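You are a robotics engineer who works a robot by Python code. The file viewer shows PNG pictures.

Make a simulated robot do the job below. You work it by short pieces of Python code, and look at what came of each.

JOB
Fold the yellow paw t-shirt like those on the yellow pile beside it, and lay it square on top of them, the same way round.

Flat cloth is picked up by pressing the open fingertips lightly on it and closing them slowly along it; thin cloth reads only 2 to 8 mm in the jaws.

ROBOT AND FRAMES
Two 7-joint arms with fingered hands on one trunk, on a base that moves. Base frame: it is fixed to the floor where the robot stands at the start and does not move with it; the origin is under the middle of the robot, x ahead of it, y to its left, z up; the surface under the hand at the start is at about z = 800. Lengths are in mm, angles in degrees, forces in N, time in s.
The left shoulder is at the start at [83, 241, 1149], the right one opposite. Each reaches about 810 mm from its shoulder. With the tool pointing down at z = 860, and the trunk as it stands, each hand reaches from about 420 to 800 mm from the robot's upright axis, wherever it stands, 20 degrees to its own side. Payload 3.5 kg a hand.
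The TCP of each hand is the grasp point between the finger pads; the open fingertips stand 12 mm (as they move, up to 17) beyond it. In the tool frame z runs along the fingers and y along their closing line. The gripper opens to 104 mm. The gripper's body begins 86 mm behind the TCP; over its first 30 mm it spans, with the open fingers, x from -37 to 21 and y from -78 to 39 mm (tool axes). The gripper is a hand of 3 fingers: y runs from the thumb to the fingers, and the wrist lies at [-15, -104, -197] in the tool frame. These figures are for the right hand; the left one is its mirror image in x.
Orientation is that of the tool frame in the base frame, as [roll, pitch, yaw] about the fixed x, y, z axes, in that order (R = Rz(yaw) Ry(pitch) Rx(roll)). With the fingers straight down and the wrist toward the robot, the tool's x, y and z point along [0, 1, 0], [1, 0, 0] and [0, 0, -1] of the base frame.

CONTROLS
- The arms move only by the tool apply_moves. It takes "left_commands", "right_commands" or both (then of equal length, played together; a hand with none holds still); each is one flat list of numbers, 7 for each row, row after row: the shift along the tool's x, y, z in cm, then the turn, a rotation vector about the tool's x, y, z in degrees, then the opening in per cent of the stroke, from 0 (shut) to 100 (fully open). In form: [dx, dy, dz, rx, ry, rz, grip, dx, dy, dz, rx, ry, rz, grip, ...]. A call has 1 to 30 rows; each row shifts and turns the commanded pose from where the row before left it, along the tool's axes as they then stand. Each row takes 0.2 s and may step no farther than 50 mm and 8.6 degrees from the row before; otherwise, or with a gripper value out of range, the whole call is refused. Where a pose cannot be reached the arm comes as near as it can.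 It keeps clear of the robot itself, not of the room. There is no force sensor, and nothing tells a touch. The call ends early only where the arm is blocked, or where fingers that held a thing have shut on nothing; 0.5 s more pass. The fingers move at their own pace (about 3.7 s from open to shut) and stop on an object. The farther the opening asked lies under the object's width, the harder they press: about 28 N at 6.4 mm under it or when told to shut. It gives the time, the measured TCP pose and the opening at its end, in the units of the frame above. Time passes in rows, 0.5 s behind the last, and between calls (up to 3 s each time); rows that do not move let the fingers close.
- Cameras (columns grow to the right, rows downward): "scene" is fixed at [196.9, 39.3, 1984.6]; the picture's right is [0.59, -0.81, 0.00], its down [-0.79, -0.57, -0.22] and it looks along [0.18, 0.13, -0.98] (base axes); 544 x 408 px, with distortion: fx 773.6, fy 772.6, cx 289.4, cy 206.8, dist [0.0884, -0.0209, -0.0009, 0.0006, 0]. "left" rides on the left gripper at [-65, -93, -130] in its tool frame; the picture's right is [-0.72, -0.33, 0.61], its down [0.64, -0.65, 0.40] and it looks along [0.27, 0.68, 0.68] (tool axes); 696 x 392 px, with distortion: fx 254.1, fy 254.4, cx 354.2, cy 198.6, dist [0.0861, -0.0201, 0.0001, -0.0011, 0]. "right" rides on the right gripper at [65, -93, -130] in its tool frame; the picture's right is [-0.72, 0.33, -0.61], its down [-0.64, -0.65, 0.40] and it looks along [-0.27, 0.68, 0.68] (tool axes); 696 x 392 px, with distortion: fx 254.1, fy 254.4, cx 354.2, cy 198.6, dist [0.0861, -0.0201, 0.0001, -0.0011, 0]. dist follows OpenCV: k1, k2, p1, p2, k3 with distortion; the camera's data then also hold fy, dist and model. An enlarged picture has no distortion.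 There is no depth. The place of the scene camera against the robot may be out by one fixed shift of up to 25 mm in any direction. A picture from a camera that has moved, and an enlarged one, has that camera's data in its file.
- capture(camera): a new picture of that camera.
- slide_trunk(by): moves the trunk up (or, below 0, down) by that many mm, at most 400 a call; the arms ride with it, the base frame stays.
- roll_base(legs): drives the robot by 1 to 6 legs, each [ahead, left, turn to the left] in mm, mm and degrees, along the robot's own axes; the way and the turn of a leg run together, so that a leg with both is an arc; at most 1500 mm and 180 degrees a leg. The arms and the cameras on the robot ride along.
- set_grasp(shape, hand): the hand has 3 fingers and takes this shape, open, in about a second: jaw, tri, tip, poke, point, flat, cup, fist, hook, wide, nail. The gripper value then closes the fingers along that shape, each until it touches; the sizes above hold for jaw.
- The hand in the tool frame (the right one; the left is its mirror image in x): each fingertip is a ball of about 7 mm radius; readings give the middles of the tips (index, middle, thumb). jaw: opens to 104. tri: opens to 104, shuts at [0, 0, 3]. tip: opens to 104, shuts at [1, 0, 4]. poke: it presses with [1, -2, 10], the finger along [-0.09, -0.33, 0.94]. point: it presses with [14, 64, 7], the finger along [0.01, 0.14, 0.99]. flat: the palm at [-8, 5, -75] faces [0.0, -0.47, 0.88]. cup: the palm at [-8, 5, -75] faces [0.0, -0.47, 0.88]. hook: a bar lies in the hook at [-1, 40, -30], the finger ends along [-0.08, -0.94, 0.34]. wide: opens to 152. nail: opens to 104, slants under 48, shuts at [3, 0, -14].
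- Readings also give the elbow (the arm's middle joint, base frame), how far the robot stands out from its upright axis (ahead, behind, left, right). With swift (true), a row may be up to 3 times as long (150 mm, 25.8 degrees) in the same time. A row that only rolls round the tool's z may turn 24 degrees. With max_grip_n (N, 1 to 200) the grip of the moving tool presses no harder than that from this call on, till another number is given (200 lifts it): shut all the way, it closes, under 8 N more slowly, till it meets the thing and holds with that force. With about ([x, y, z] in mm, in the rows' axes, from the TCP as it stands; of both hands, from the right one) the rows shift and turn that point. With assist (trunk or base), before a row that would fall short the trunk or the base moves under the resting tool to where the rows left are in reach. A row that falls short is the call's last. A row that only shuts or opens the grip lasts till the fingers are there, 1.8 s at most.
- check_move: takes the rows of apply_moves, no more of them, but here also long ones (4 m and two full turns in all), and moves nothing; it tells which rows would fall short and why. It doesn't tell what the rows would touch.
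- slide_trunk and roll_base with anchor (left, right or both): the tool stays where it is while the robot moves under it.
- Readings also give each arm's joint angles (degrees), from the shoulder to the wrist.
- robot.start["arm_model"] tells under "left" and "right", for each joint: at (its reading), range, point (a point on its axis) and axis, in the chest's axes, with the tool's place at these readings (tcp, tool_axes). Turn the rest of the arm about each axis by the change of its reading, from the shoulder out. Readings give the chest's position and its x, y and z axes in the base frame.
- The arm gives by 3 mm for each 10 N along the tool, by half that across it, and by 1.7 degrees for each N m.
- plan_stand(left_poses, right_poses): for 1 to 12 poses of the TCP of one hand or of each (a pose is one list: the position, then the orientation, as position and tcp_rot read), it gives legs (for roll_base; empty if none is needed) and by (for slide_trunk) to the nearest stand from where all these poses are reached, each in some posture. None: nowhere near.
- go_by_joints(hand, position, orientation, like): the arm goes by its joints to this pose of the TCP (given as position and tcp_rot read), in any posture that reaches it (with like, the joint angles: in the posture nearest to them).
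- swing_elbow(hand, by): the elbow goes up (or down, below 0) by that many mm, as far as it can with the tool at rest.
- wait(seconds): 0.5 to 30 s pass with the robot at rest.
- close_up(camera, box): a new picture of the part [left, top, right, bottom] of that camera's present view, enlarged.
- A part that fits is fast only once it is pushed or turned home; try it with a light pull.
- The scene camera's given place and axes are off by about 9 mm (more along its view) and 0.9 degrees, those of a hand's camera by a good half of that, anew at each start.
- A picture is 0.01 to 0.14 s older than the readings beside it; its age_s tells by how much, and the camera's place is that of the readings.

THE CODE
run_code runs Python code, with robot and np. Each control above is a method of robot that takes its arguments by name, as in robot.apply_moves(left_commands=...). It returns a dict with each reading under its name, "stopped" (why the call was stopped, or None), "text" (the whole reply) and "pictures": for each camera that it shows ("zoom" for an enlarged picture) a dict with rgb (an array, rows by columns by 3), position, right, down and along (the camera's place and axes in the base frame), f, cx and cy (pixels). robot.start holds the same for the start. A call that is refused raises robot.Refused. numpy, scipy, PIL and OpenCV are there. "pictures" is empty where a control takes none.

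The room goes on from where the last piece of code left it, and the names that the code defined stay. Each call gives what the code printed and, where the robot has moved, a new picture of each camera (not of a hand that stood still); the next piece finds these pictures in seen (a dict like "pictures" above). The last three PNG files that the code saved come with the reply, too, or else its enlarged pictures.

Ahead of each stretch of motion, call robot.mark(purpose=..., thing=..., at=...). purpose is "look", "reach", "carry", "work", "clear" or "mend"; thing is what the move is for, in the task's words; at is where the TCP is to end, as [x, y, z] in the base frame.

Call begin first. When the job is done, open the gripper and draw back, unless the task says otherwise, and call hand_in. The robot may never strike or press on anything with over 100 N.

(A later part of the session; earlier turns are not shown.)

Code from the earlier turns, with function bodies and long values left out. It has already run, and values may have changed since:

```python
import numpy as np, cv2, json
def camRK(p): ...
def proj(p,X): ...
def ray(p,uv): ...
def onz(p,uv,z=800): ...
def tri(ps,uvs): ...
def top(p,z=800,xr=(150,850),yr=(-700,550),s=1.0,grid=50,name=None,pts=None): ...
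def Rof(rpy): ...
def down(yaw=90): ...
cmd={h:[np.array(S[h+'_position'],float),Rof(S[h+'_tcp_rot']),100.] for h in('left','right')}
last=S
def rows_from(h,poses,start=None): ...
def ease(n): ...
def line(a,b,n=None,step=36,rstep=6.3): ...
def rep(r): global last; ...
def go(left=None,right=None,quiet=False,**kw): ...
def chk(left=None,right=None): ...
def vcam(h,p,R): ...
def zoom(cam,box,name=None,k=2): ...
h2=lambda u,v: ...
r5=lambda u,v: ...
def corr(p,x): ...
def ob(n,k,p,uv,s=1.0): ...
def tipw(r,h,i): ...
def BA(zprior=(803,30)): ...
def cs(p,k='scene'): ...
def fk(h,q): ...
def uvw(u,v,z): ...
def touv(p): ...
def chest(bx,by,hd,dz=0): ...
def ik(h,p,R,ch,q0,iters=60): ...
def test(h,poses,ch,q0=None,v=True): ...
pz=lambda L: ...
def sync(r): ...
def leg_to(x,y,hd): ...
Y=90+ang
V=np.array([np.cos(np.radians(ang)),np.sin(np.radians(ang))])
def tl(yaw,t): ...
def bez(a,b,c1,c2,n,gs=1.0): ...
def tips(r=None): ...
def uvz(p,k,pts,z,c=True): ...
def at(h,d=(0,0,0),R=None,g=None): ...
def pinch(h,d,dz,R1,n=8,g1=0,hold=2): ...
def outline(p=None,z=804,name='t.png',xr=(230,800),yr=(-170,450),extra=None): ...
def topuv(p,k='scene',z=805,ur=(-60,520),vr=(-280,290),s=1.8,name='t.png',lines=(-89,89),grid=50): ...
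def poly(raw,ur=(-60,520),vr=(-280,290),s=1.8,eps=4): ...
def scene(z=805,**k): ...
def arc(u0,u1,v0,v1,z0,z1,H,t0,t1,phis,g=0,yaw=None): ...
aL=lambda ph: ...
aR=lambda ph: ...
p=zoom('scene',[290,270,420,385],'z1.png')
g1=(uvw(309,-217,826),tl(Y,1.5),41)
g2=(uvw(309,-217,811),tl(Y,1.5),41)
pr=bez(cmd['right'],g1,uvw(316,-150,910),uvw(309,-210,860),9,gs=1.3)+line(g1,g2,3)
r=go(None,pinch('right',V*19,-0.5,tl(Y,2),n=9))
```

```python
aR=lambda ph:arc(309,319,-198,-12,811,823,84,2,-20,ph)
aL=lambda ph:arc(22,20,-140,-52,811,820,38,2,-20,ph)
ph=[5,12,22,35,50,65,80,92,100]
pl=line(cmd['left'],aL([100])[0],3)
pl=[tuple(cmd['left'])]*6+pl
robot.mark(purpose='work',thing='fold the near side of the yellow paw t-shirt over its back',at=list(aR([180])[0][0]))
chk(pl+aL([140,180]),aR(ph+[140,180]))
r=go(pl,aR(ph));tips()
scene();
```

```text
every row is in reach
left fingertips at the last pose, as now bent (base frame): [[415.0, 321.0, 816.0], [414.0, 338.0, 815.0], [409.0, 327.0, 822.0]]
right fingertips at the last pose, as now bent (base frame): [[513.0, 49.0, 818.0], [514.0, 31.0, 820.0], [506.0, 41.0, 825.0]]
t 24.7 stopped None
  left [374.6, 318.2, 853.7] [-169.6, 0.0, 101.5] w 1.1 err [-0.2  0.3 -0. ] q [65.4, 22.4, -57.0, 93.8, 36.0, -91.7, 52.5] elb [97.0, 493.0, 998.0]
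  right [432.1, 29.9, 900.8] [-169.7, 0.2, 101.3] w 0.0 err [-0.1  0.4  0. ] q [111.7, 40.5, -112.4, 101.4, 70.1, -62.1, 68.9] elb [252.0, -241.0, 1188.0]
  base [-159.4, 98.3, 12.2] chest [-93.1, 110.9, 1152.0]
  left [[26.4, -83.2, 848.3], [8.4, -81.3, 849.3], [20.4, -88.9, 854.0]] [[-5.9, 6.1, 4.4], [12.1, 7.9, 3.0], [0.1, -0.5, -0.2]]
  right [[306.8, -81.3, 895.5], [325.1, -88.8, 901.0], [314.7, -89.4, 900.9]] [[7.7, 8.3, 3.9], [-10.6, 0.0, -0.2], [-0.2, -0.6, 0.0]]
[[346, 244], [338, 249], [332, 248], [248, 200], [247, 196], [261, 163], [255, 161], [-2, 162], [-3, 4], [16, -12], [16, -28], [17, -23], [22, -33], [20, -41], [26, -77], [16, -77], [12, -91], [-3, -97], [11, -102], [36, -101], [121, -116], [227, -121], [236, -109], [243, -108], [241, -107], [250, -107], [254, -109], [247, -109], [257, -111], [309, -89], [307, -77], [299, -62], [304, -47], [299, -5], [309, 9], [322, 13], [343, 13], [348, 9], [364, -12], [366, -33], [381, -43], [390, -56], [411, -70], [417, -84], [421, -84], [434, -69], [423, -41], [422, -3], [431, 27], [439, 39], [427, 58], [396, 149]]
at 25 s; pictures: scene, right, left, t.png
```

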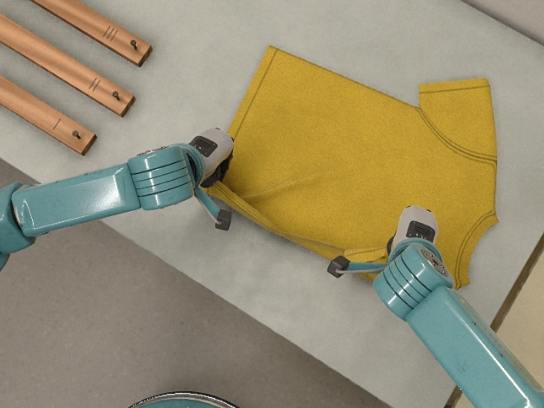

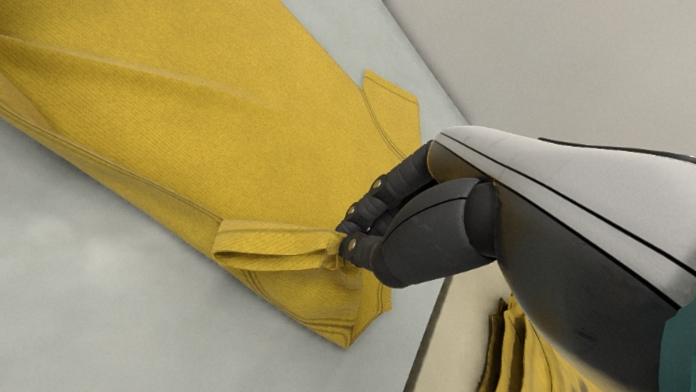

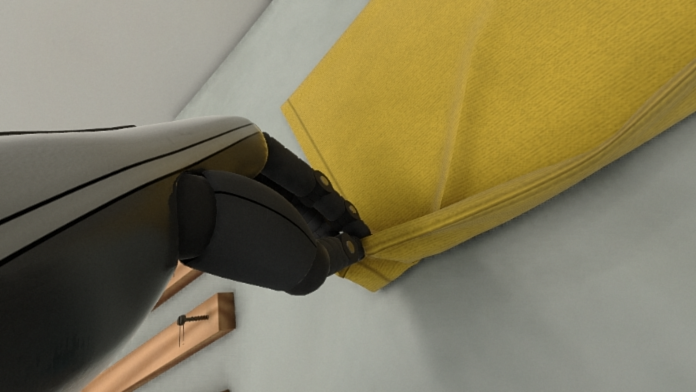

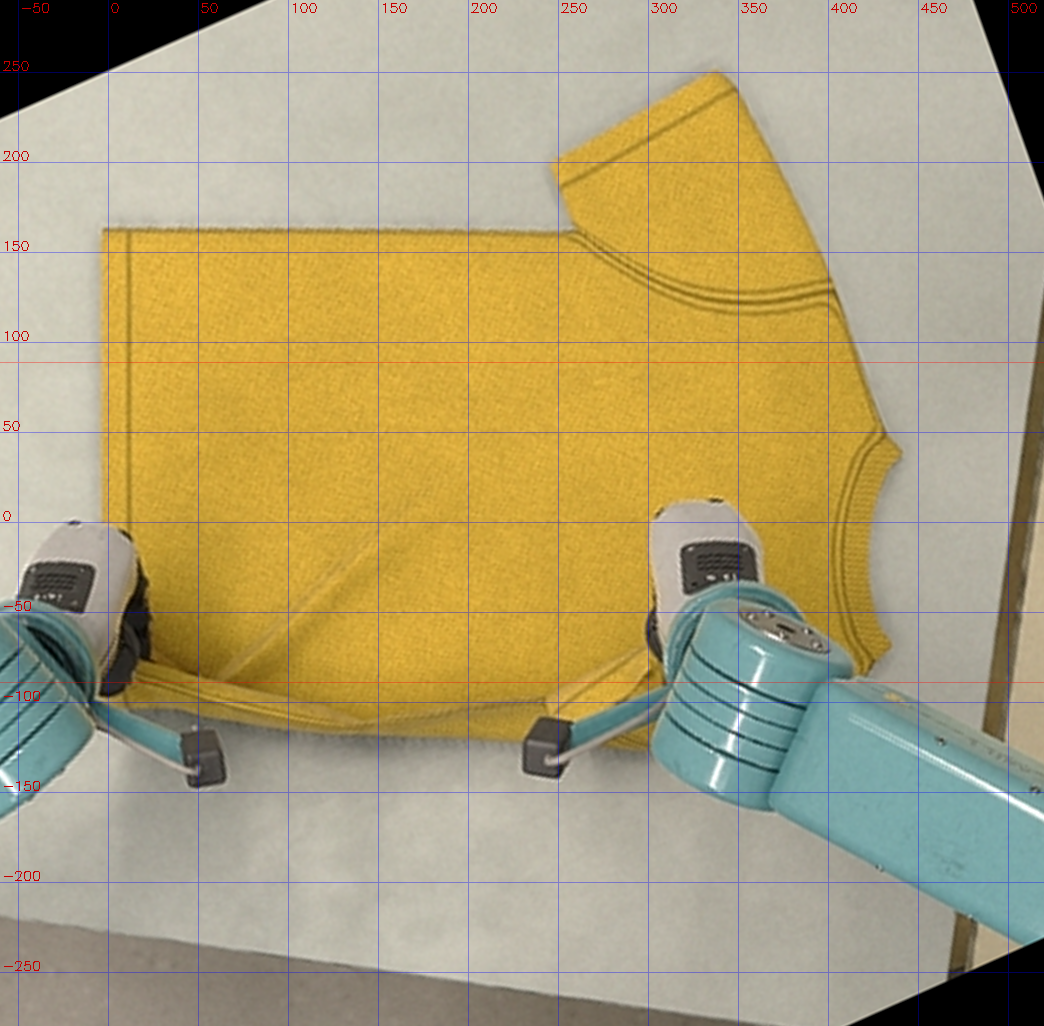

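```python
pl=bez(cmd['left'],(uvw(19,-50,820),tl(Y,-22),0),uvw(21,-70,850),uvw(19,-55,838),7)
pr=bez(cmd['right'],(uvw(320,2,824),tl(Y,-17),0),uvw(317,-45,895),uvw(320,-8,860),7)
r=chk(pl,pr)
if 'every row' in r['text']:
    r=go(pl,pr);tips()
    scene(z=808);
```

```text
every row is in reach
left fingertips at the last pose, as now bent (base frame): [[417.0, 322.0, 815.0], [415.0, 340.0, 815.0], [411.0, 328.0, 821.0]]
right fingertips at the last pose, as now bent (base frame): [[527.0, 51.0, 818.0], [524.0, 33.0, 824.0], [522.0, 43.0, 824.0]]
t 26.5 stopped None
  left [411.7, 326.9, 820.2] [-158.2, 0.0, 101.5] w 1.1 err [-0.3 -0.3  0.2] q [70.9, 12.7, -56.2, 64.7, 43.0, -87.2, 39.3] elb [130.0, 449.0, 1016.0]
  right [520.7, 43.4, 824.7] [-163.0, 0.0, 101.2] w 0.0 err [-1.5  1.   0.7] q [97.7, 23.1, -109.3, 58.1, 85.5, -55.8, 40.9] elb [277.0, -151.0, 1127.0]
  base [-159.4, 98.3, 12.2] chest [-93.1, 111.0, 1151.7]
  left [[25.2, -46.3, 813.8], [7.1, -44.2, 814.5], [17.1, -50.6, 820.5]] [[-5.9, 6.1, 4.4], [12.1, 7.9, 3.0], [2.2, -0.3, -0.2]]
  right [[311.0, 7.5, 818.5], [329.0, -0.0, 824.2], [318.9, 0.1, 824.9]] [[7.7, 8.3, 3.9], [-10.3, -0.5, 0.7], [-0.2, -0.6, 0.0]]
[[346, 242], [337, 248], [248, 199], [247, 194], [261, 162], [256, 159], [-1, 161], [-2, 46], [14, 42], [23, 32], [23, 11], [26, 14], [29, 1], [32, -33], [45, -37], [53, -33], [64, -38], [68, -56], [67, -60], [50, -62], [42, -54], [22, -49], [15, -54], [-2, -48], [1, -50], [-4, -50], [-1, -94], [50, -94], [65, -89], [111, -96], [408, -103], [354, -33], [344, -29], [319, -2], [304, 2], [262, -12], [253, -23], [237, -15], [238, -2], [242, 6], [259, 4], [302, 21], [298, 29], [304, 43], [301, 81], [314, 94], [341, 94], [353, 85], [366, 86], [388, 63], [423, 9], [432, 30], [439, 36], [426, 59], [397, 144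]]
at 27 s; pictures: scene, right, left, t.png
```

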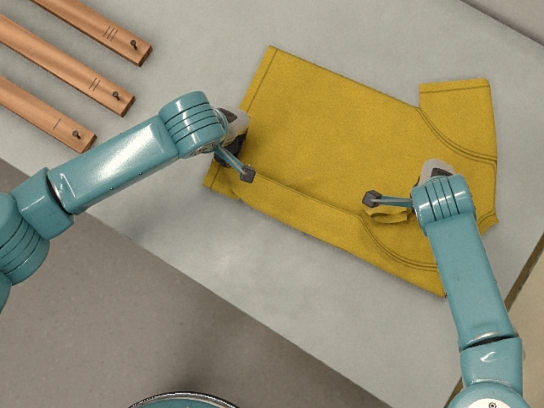

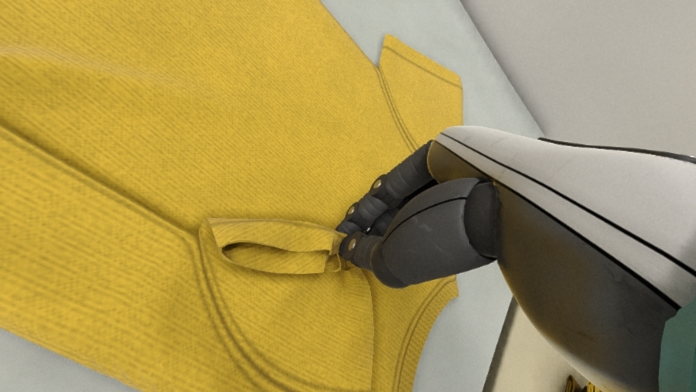

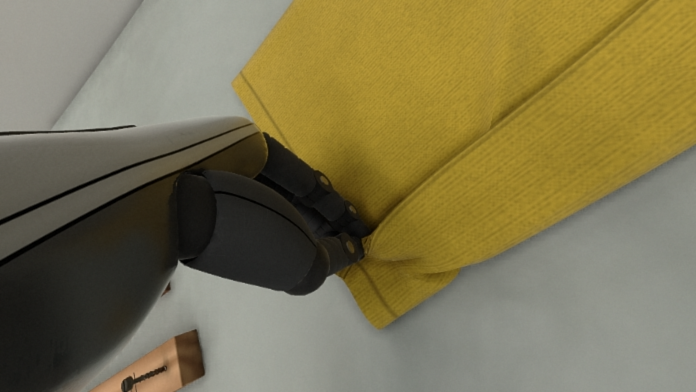

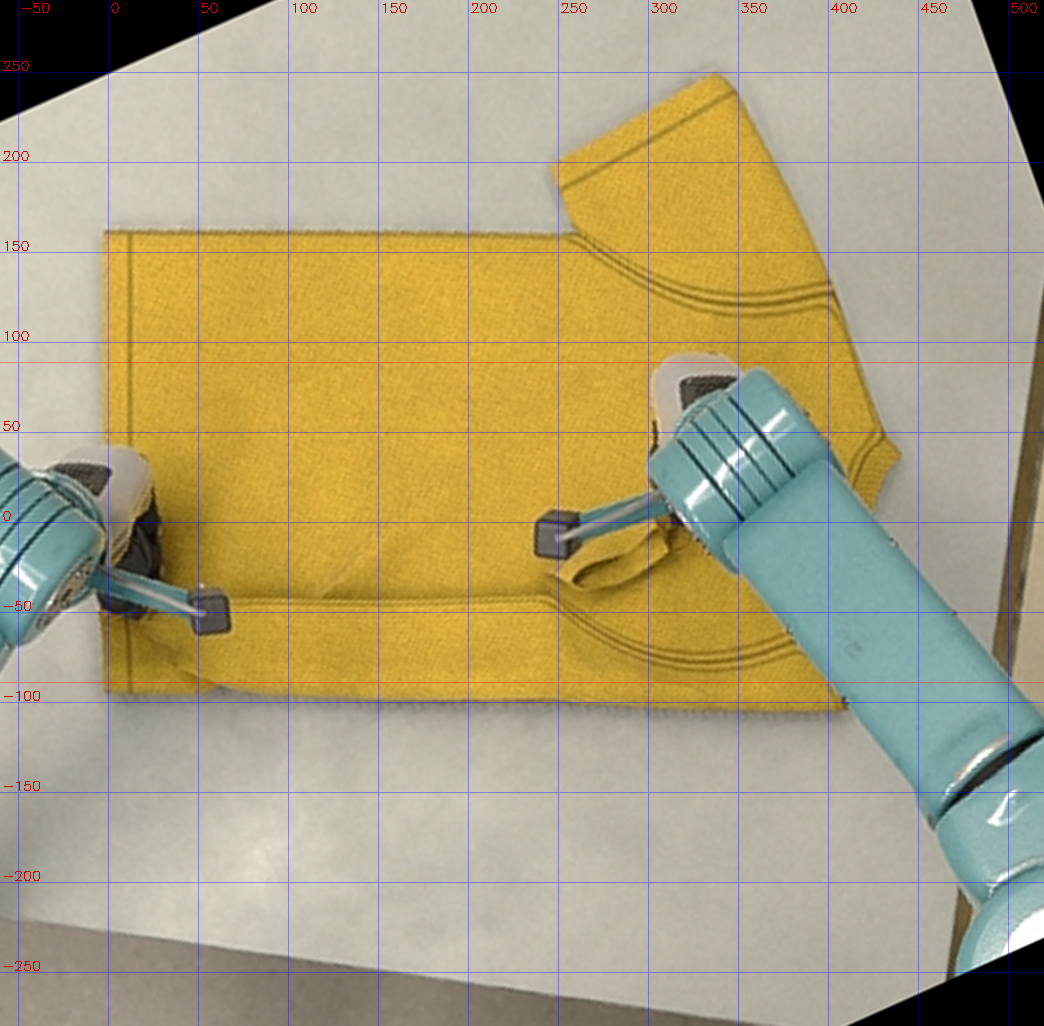

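```python
robot.mark(purpose='clear',thing='near side of the yellow paw t-shirt',at=list(uvw(320,22,827)))
pl=line(cmd['left'],(uvw(19,-33,824),tl(Y,-5),26),6)
pr=line(cmd['right'],(uvw(320,20,827),tl(Y,-3),26),6)
r=go(pl,pr);tips()
zoom('left',[300,150,540,350],'z1.png');zoom('right',[180,160,420,340],'z2.png');
```

```text
t 28.2 stopped None
  left [428.2, 330.2, 824.3] [-175.1, 0.2, 101.5] w 27.3 err [-0.5 -0.4  0.3] q [65.2, 18.9, -58.0, 80.7, 30.2, -79.0, 48.4] elb [104.0, 475.0, 994.0]
  right [538.4, 46.9, 827.1] [-176.8, -0.1, 101.5] w 25.2 err [-1.5  1.   0.1] q [99.8, 27.7, -114.6, 70.7, 66.7, -44.8, 60.5] elb [274.0, -176.0, 1136.0]
  base [-159.4, 98.3, 12.2] chest [-93.4, 110.9, 1152.6]
  left [[25.0, -13.1, 817.7], [8.1, -12.6, 818.2], [19.0, -56.1, 823.3]] [[-5.8, 20.9, 4.9], [11.1, 21.4, 4.2], [0.3, -22.4, 2.9]]
  right [[313.0, 38.7, 822.2], [329.6, 38.3, 821.8], [319.0, -2.4, 825.0]] [[5.7, 20.2, 3.8], [-10.9, 19.8, 4.2], [-0.2, -21.0, 3.3]]
at 28 s; pictures: scene, right, left, z1.png, z2.png
```

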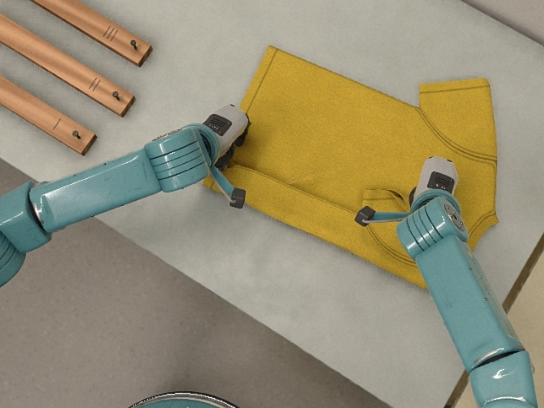

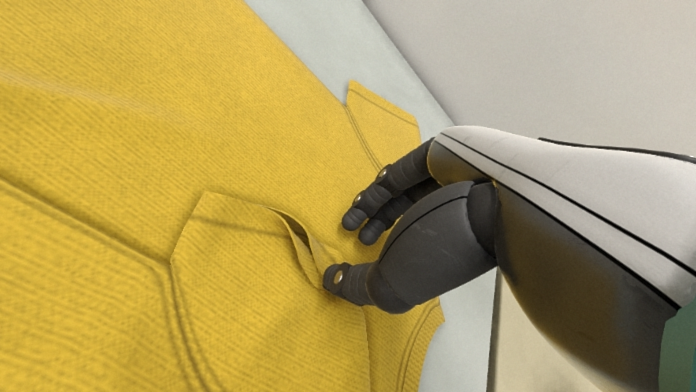

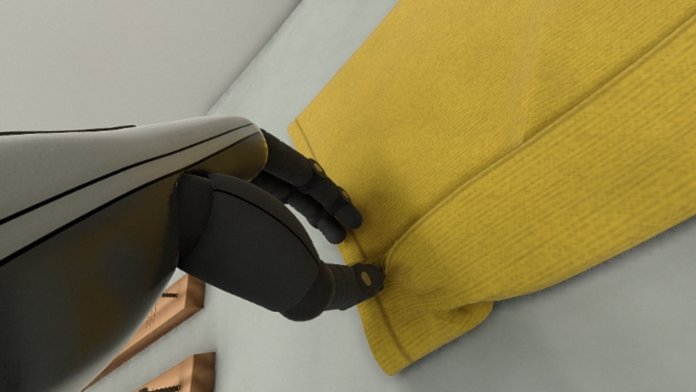

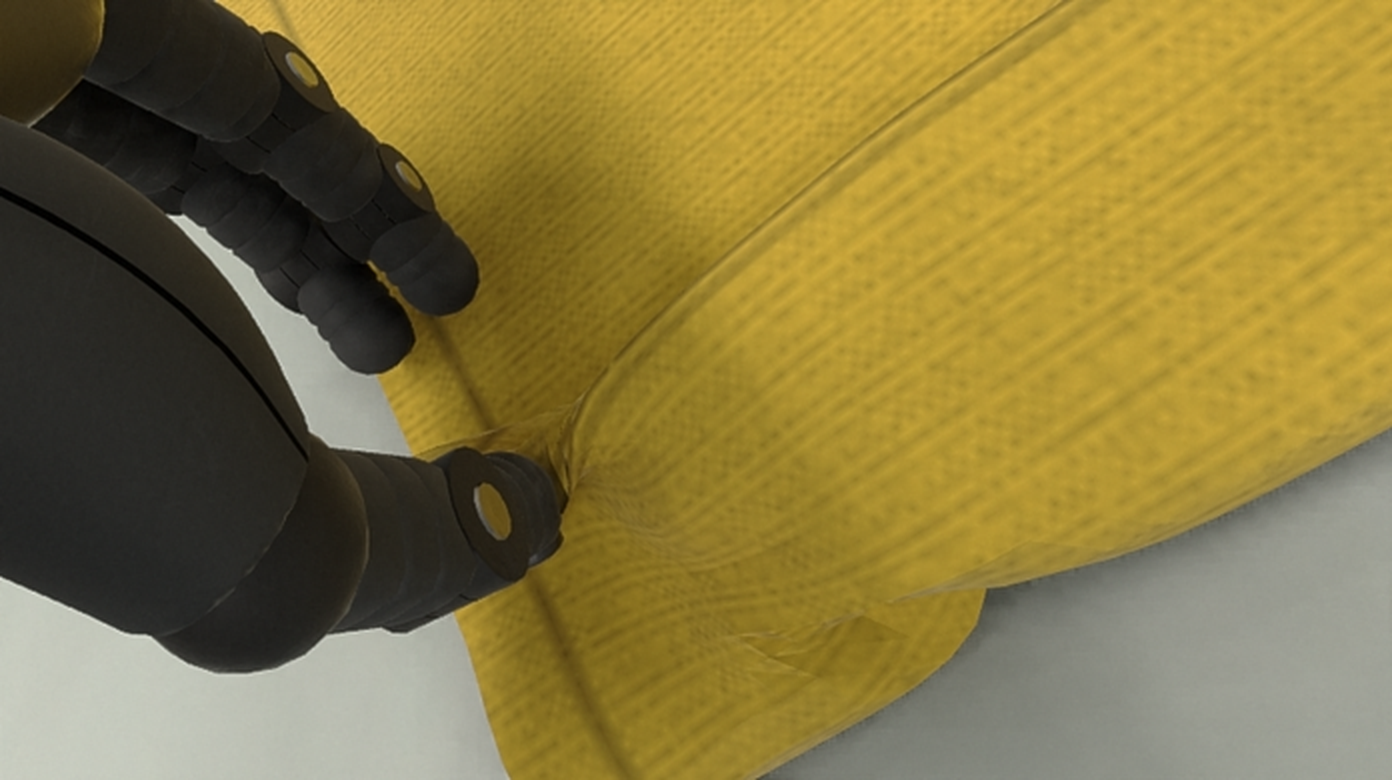

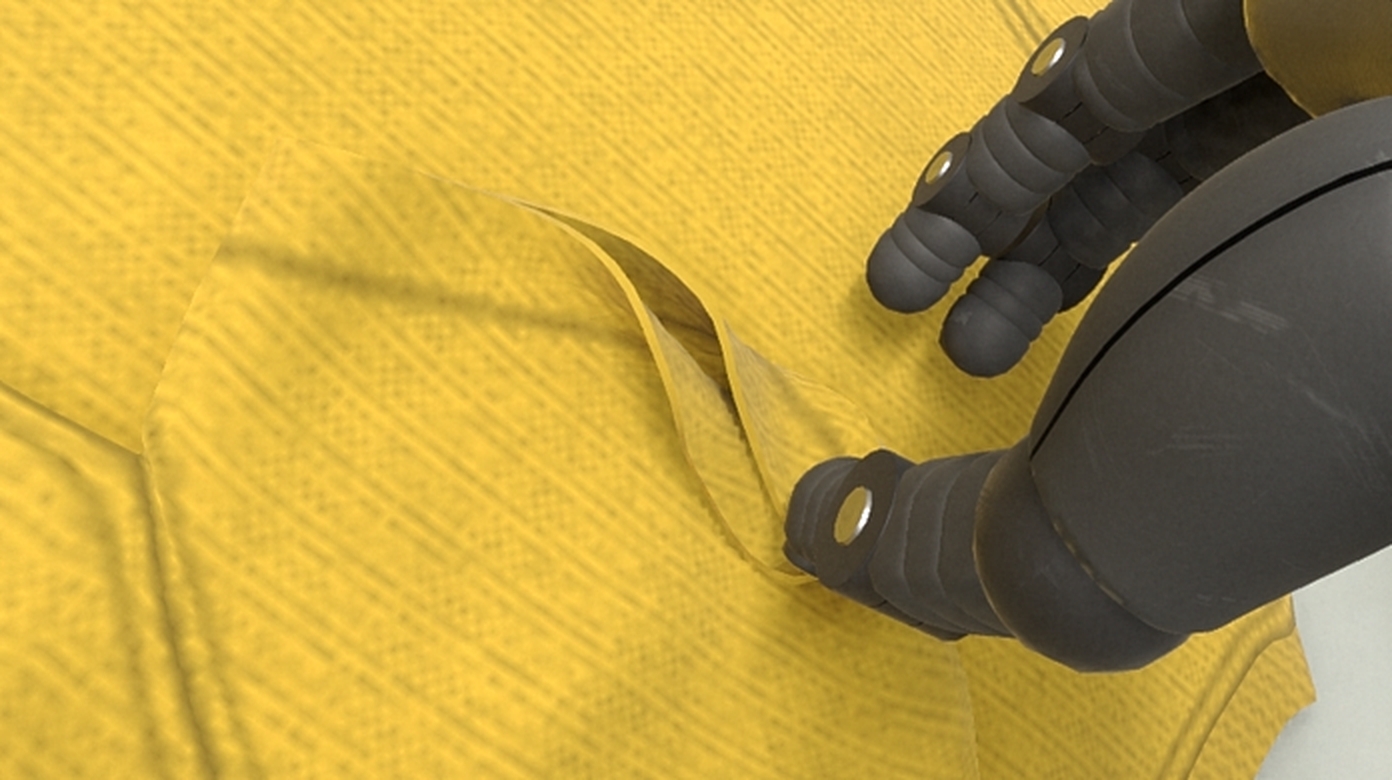

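```python
pl=[(uvw(19,v,z_),tl(Y,t),26) for v,z_,t in[(-26,823,-3),(-16,822,-1),(-5,822,0),(6,823,2),(15,827,3),(22,836,4),(26,850,4),(28,865,4),(28,875,4)]]
pr=[(uvw(320,v,z_),tl(Y,t),26) for v,z_,t in[(29,826,-1),(42,825,1),(56,824,3),(70,824,5),(82,827,7),(90,836,8),(93,850,8),(93,865,8),(92,875,8)]]
r=chk(pl,pr)
if 'every row' in r['text']:
    robot.mark(purpose='clear',thing='near side of the yellow paw t-shirt',at=list(pr[-1][0]))
    r=go(pl,pr);tips()
    scene(z=808);
```

```text
every row is in reach
left fingertips at the last pose, as now bent (base frame): [[510.0, 341.0, 873.0], [507.0, 358.0, 873.0], [467.0, 338.0, 871.0]]
right fingertips at the last pose, as now bent (base frame): [[628.0, 71.0, 874.0], [632.0, 54.0, 874.0], [590.0, 57.0, 869.0]]
t 30.8 stopped None
  left [488.4, 342.5, 875.2] [176.0, 0.2, 101.5] w 27.5 err [-0.1 -0.1  0.2] q [72.0, 16.1, -57.9, 72.8, 27.8, -72.5, 46.2] elb [126.0, 465.0, 1022.0]
  right [609.7, 60.8, 875.1] [172.0, -0.2, 101.4] w 25.2 err [-0.8  0.7  0.1] q [100.5, 22.8, -112.6, 58.2, 63.4, -38.3, 58.1] elb [278.0, -150.0, 1139.0]
  base [-159.4, 98.3, 12.2] chest [-93.0, 111.0, 1151.8]
  left [[24.8, 49.1, 871.8], [7.9, 49.5, 872.5], [18.8, 5.8, 870.7]] [[-5.8, 20.9, 4.9], [11.1, 21.4, 4.2], [0.3, -22.4, 2.9]]
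  right [[313.4, 111.9, 874.2], [330.0, 111.6, 873.7], [319.3, 70.2, 868.7]] [[5.7, 20.2, 3.8], [-10.9, 19.8, 4.2], [-0.2, -21.9, 3.4]]
[[346, 242], [338, 248], [248, 199], [247, 194], [261, 163], [256, 159], [1, 164], [0, 118], [3, 115], [-2, 115], [13, 108], [12, 98], [17, 92], [16, 85], [18, 87], [16, 68], [11, 66], [5, 70], [2, 54], [11, 44], [13, 26], [9, 14], [0, 11], [1, 0], [5, -5], [41, -21], [46, -17], [54, -18], [63, -31], [60, -31], [64, -49], [47, -54], [-2, -27], [-2, -82], [55, -85], [68, -81], [89, -87], [160, -93], [405, -103], [344, -23], [322, -9], [307, 7], [301, 20], [301, 28], [307, 38], [258, 11], [257, 8], [241, 11], [239, 14], [239, 26], [247, 42], [263, 39], [311, 63], [312, 87], [303, 103], [308, 116], [304, 170], [317, 184], [334, 187], [336, 191], [346, 188], [366, 164], [370, 122], [388, 102], [392, 84], [413, 55], [416, 48], [413, 34], [428, 22], [439, 36], [427, 58], [393, 152]]
at 31 s; pictures: scene, right, left, t.png
```

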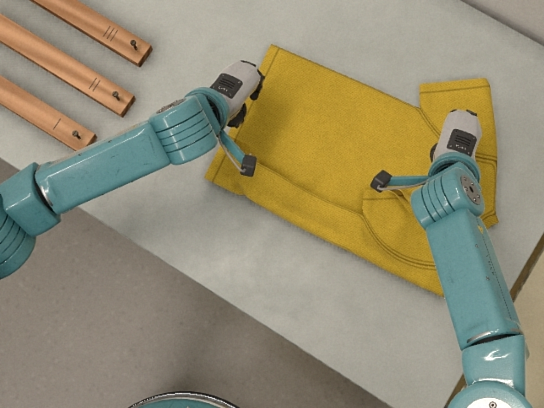

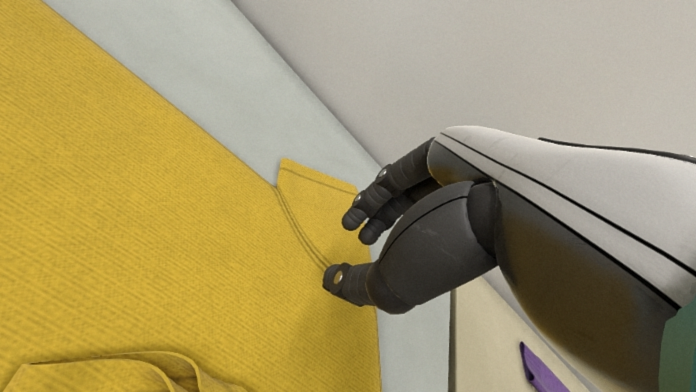

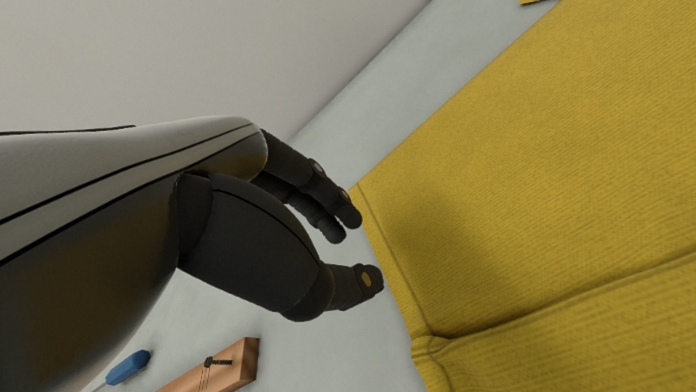

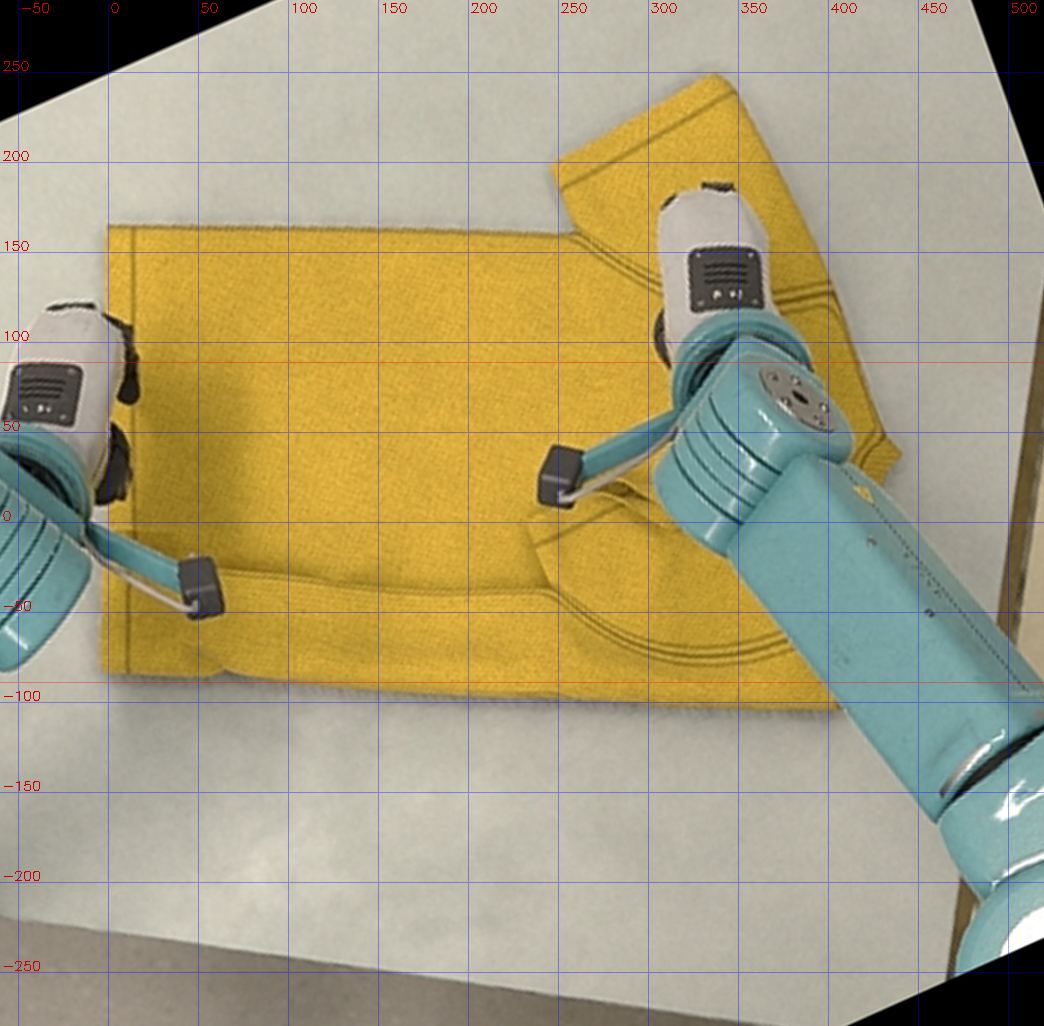

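```python
zoom('left',[380,290,520,392],'z1.png');zoom('right',[0,300,280,392],'z2.png');zoom('scene',[340,150,460,260],'z3.png');
```

```text
at 31 s; pictures: z1.png, z2.png, z3.png
```

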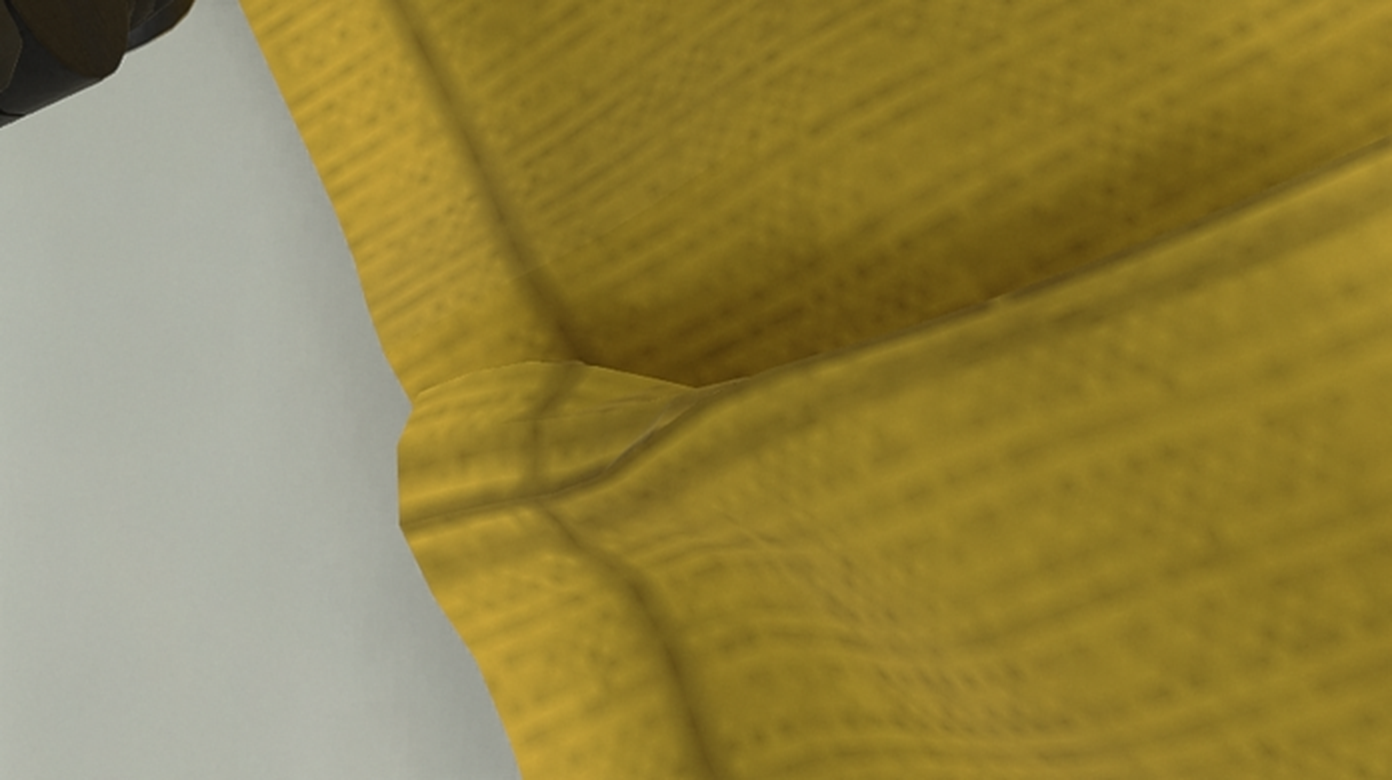

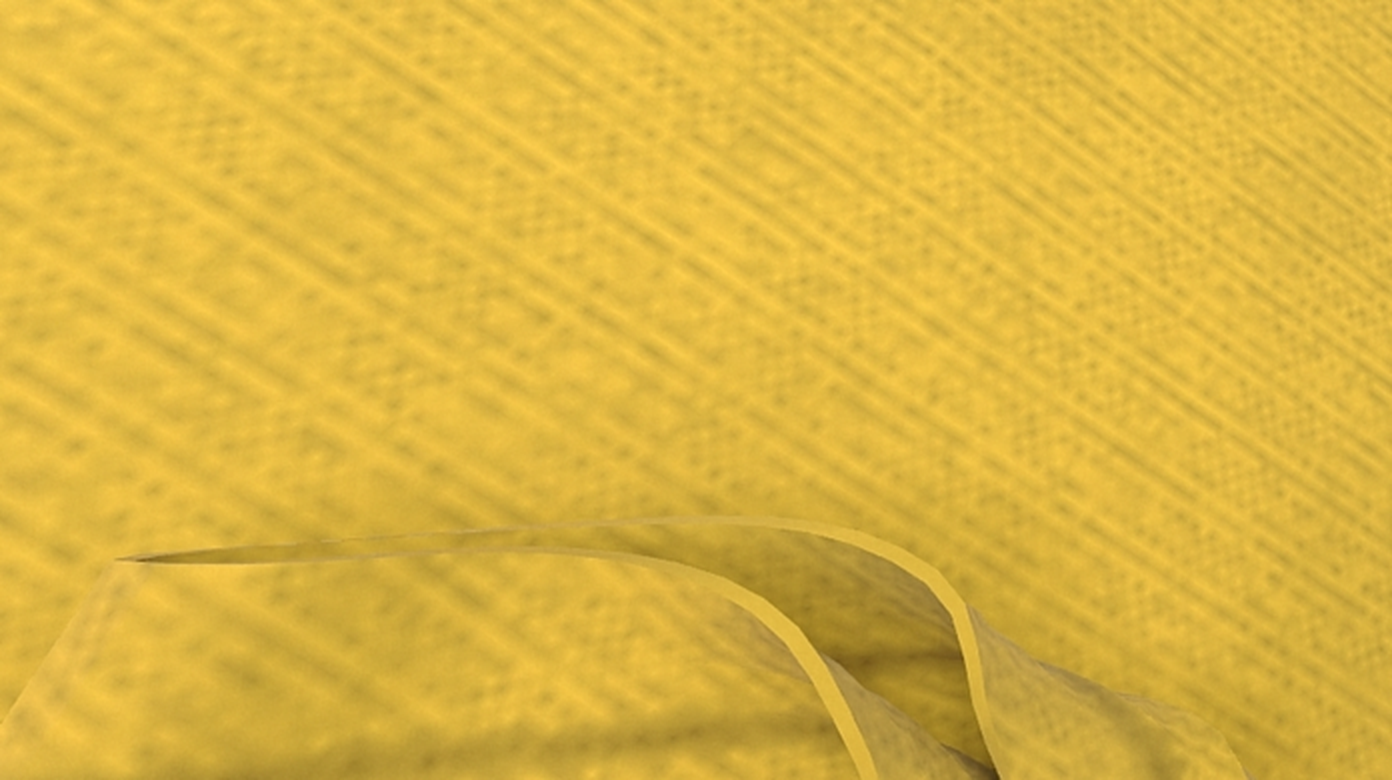

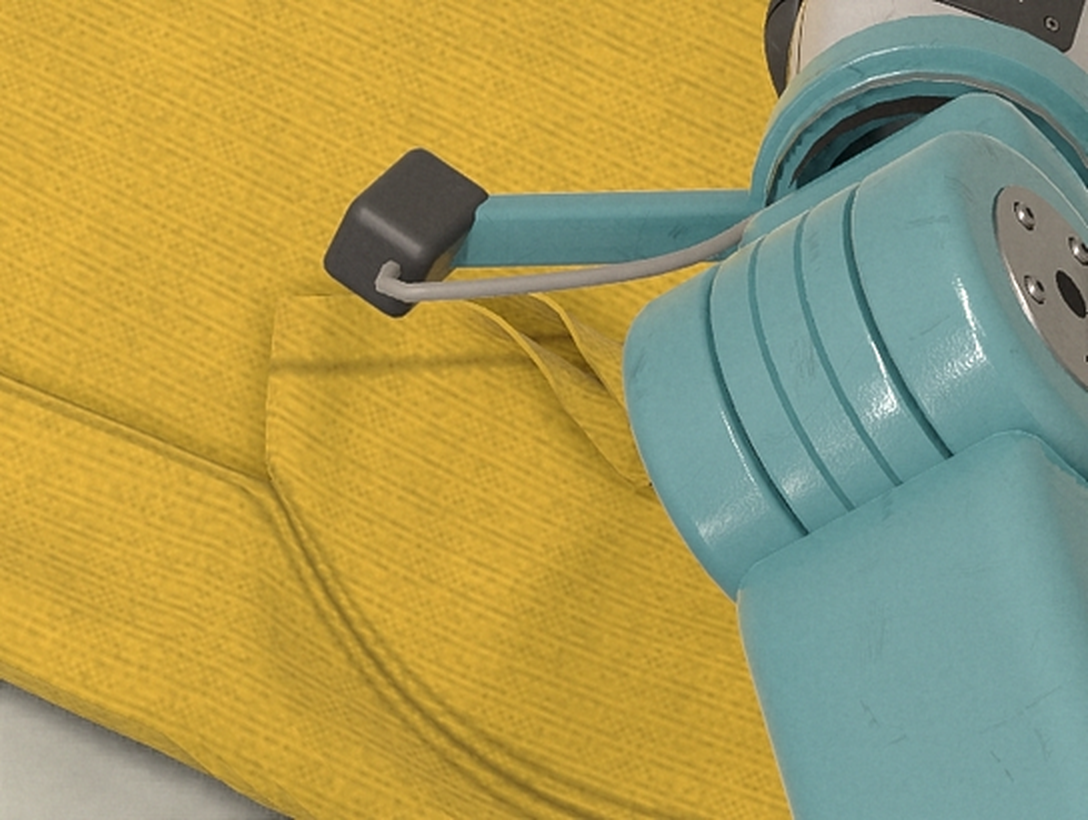

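```python
g1=(uvw(320,-42,842),tl(Y,-6),26)
pr=bez(cmd['right'],g1,uvw(320,50,875),uvw(320,-30,865),6)
r=chk(None,pr)
if 'every row' in r['text']:
    robot.mark(purpose='mend',thing='turned-back tip of the near sleeve',at=list(g1[0]))
    r=go(None,pr);tips()
    Ra=zoom('right',[180,130,420,320],'z1.png');Ca=zoom('scene',[340,150,460,260],'z2.png')
```

```text
every row is in reach
right fingertips at the last pose, as now bent (base frame): [[496.0, 44.0, 836.0], [500.0, 28.0, 836.0], [457.0, 30.0, 842.0]]
t 32.6 stopped None
  left [487.8, 342.6, 875.5] [176.0, 0.2, 101.5] w 27.5 err [-0.7  0.   0.5] q [71.9, 16.2, -57.8, 72.9, 27.8, -72.6, 46.3] elb [126.0, 466.0, 1022.0]
  right [477.6, 34.2, 841.8] [-173.8, 0.0, 101.3] w 25.2 err [-1.5  0.5 -0.2] q [104.1, 35.7, -115.2, 89.7, 62.4, -52.1, 69.5] elb [263.0, -217.0, 1155.0]
  base [-159.4, 98.3, 12.2] chest [-93.2, 111.0, 1152.2]
  left [[24.6, 48.5, 872.1], [7.7, 48.9, 872.8], [18.6, 5.2, 871.0]] [[-5.8, 20.9, 4.9], [11.1, 21.4, 4.2], [0.3, -22.4, 2.9]]
  right [[313.5, -23.7, 835.8], [330.1, -24.1, 835.5], [319.4, -65.5, 840.8]] [[5.7, 20.2, 3.8], [-10.9, 19.8, 4.2], [-0.2, -21.9, 3.4]]
at 33 s; pictures: scene, right, z1.png, z2.png
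```

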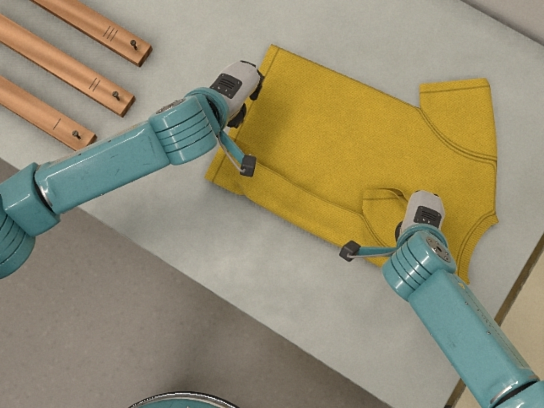

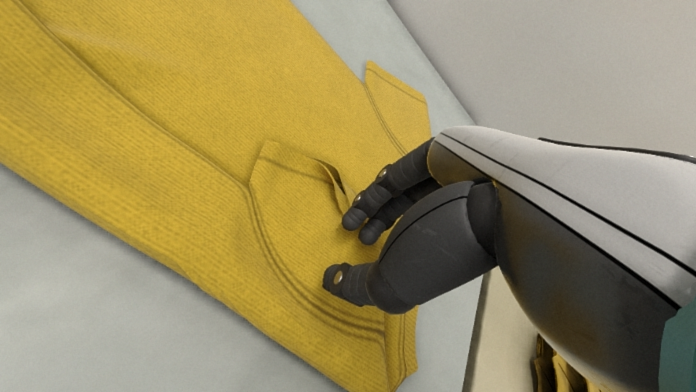

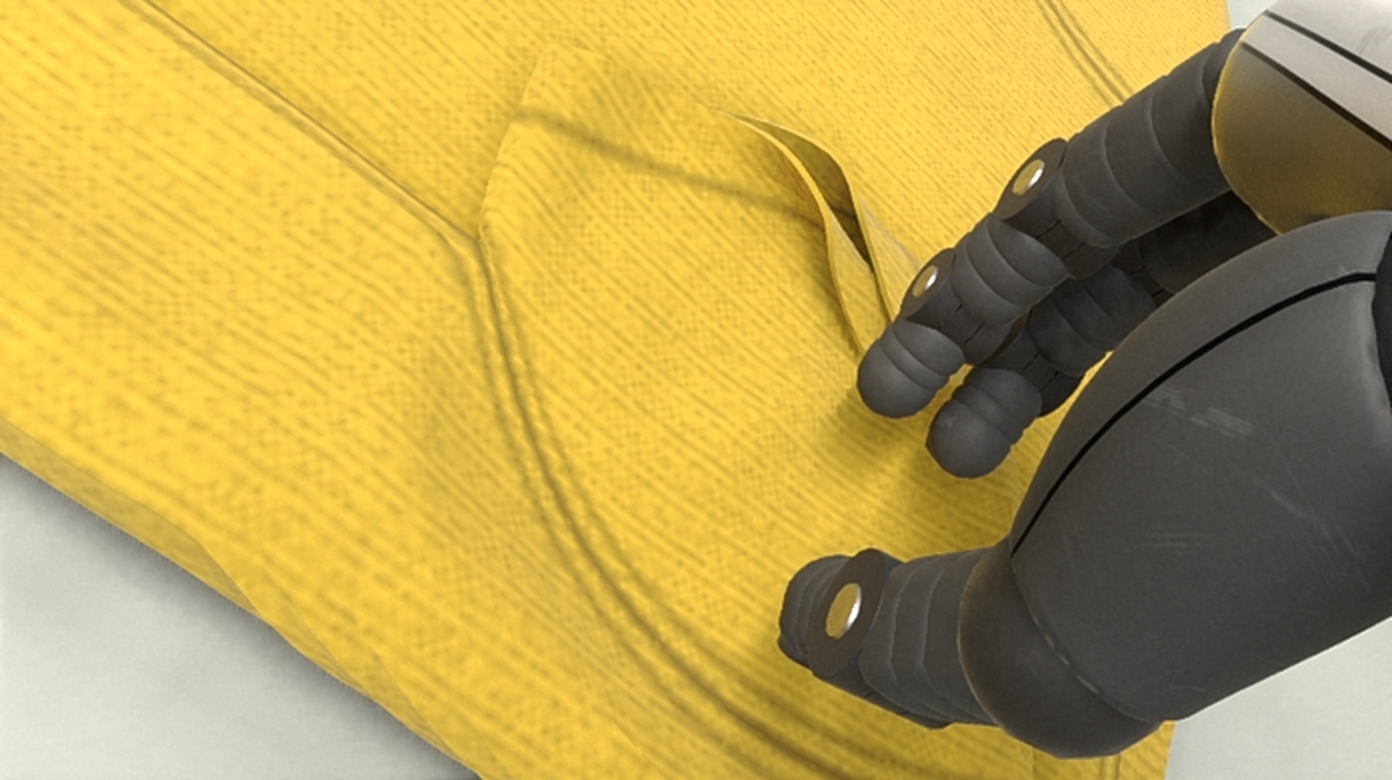

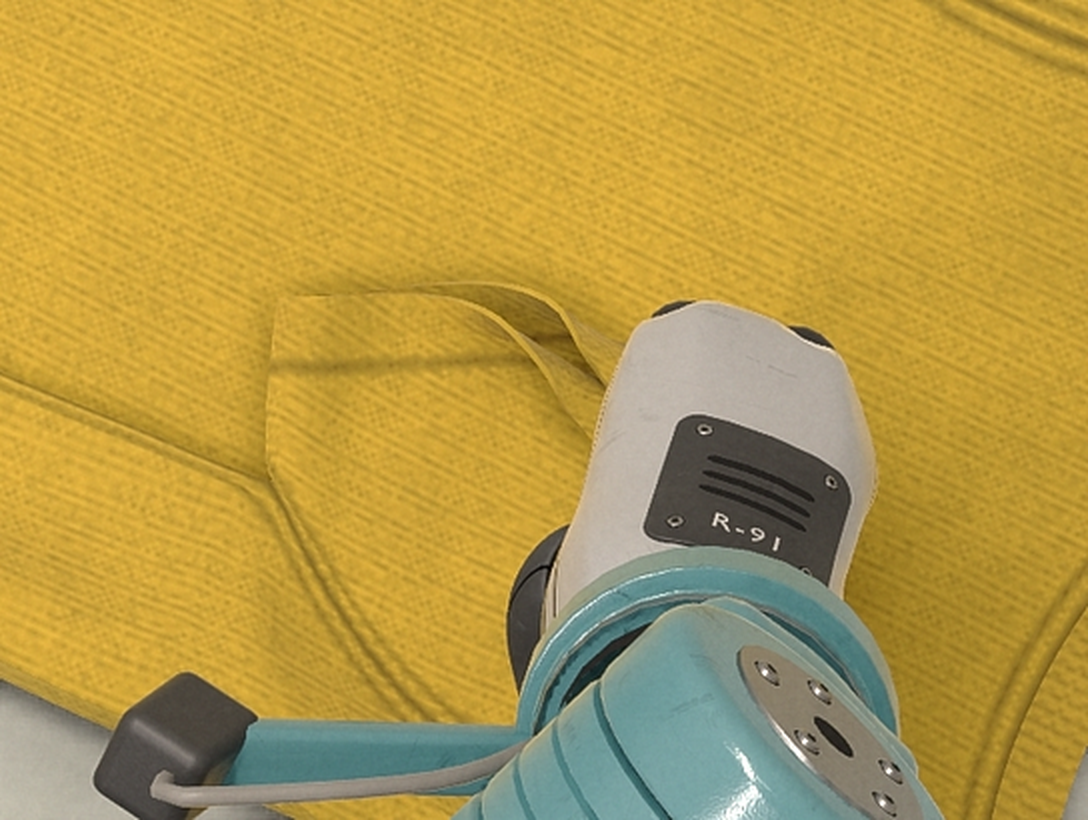

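```python
def t2(pa,ka,a,pb,kb,b):
    X,e=tri([cs(pa,ka),cs(pb,kb)],[h2(*a),h2(*b)]);return np.r_[touv(X)[0],X[2]].round(1).tolist(),round(e[0],1)
for n,a,b in [('pit',(479,240),(270,480)),('lowcorner',(553,45),(279,296)),('stitch',(517,118),(272,369)),('innerbend',(826,226),(540,365)),('outerbend',(850,185),(560,315)),('innerstitch',(856,215),(572,337))]:
    print(n,t2(Ra,'right',a,Ca,'scene',b))
for zz in(812,818): print(uvz(Ra,'right',[(860,355),(893,315)],zz))
```

```text
pit ([246.7, -35.5, 807.1], np.float64(0.0))
lowcorner ([233.3, -0.3, 814.5], np.float64(0.2))
stitch ([237.7, -14.4, 810.6], np.float64(0.2))
innerbend ([290.2, 5.8, 820.6], np.float64(2.1))
outerbend ([289.8, 17.4, 820.7], np.float64(1.9))
innerstitch ([294.2, 14.3, 819.0], np.float64(2.3))
[[314.0, -7.2], [316.1, 5.7]]
[[311.9, -11.2], [313.9, 1.2]]
at 33 s; pictures: none, as the robot has not moved
```

```python
pr=[(uvw(318,v,z_),tl(Y,t),26) for v,z_,t in[(-42,833,-6),(-40,826,-6),(-33,823.3,-6),(-21,823.3,-6),(-8,823.3,-6),(5,823.2,-6),(18,823,-6),(31,822.8,-5),(43,823,-4),(53,827,-3),(60,837,-2),(63,852,0),(64,868,0),(64,875,0)]]
r=chk(None,pr)
if 'every row' in r['text']:
    robot.mark(purpose='mend',thing='turned-back tip of the near sleeve',at=list(pr[-1][0]))
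    r=go(None,pr);tips()
    Ra=zoom('right',[0,220,380,392],'z1.png');scene(z=808)
```

```text
every row is in reach
right fingertips at the last pose, as now bent (base frame): [[600.0, 67.0, 871.0], [603.0, 50.0, 871.0], [560.0, 53.0, 872.0]]
t 35.7 stopped None
  left [487.9, 342.5, 875.5] [176.0, 0.2, 101.5] w 27.5 err [-0.6 -0.1  0.5] q [71.9, 16.2, -57.8, 73.0, 27.8, -72.6, 46.3] elb [126.0, 466.0, 1022.0]
  right [581.4, 56.7, 875.2] [-179.7, 0.0, 101.4] w 25.2 err [-1.2  0.2  0.2] q [101.9, 23.5, -111.2, 60.0, 73.4, -45.6, 50.3] elb [278.0, -153.0, 1147.0]
  base [-159.4, 98.3, 12.2] chest [-93.0, 110.9, 1151.9]
  left [[24.7, 48.6, 872.1], [7.8, 49.0, 872.8], [18.7, 5.3, 871.0]] [[-5.8, 20.9, 4.9], [11.1, 21.4, 4.2], [0.3, -22.4, 2.9]]
  right [[311.9, 83.0, 871.3], [328.5, 82.6, 870.9], [317.8, 40.9, 871.9]] [[5.7, 20.2, 3.8], [-10.9, 19.8, 4.2], [-0.2, -21.9, 3.4]]
[[344, 243], [338, 248], [331, 246], [248, 199], [248, 193], [261, 163], [254, 159], [1, 164], [0, 118], [4, 114], [-1, 115], [13, 108], [17, 73], [12, 65], [5, 70], [6, 66], [2, 61], [1, 54], [10, 44], [13, 27], [9, 13], [-1, 10], [1, -2], [37, -21], [54, -18], [60, -25], [64, -49], [46, -54], [-1, -28], [-2, -82], [57, -86], [69, -82], [86, -86], [207, -94], [259, -93], [408, -98], [346, -19], [314, 7], [297, 31], [259, 9], [258, 11], [254, 4], [236, 8], [236, 28], [241, 36], [261, 35], [256, 37], [266, 38], [310, 58], [309, 67], [302, 83], [306, 100], [302, 146], [304, 154], [321, 166], [345, 165], [362, 147], [366, 138], [366, 115], [384, 99], [392, 78], [413, 53], [415, 36], [429, 24], [439, 37], [427, 58], [392, 155]]
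at 36 s; pictures: scene, right, z1.png, t.png
```

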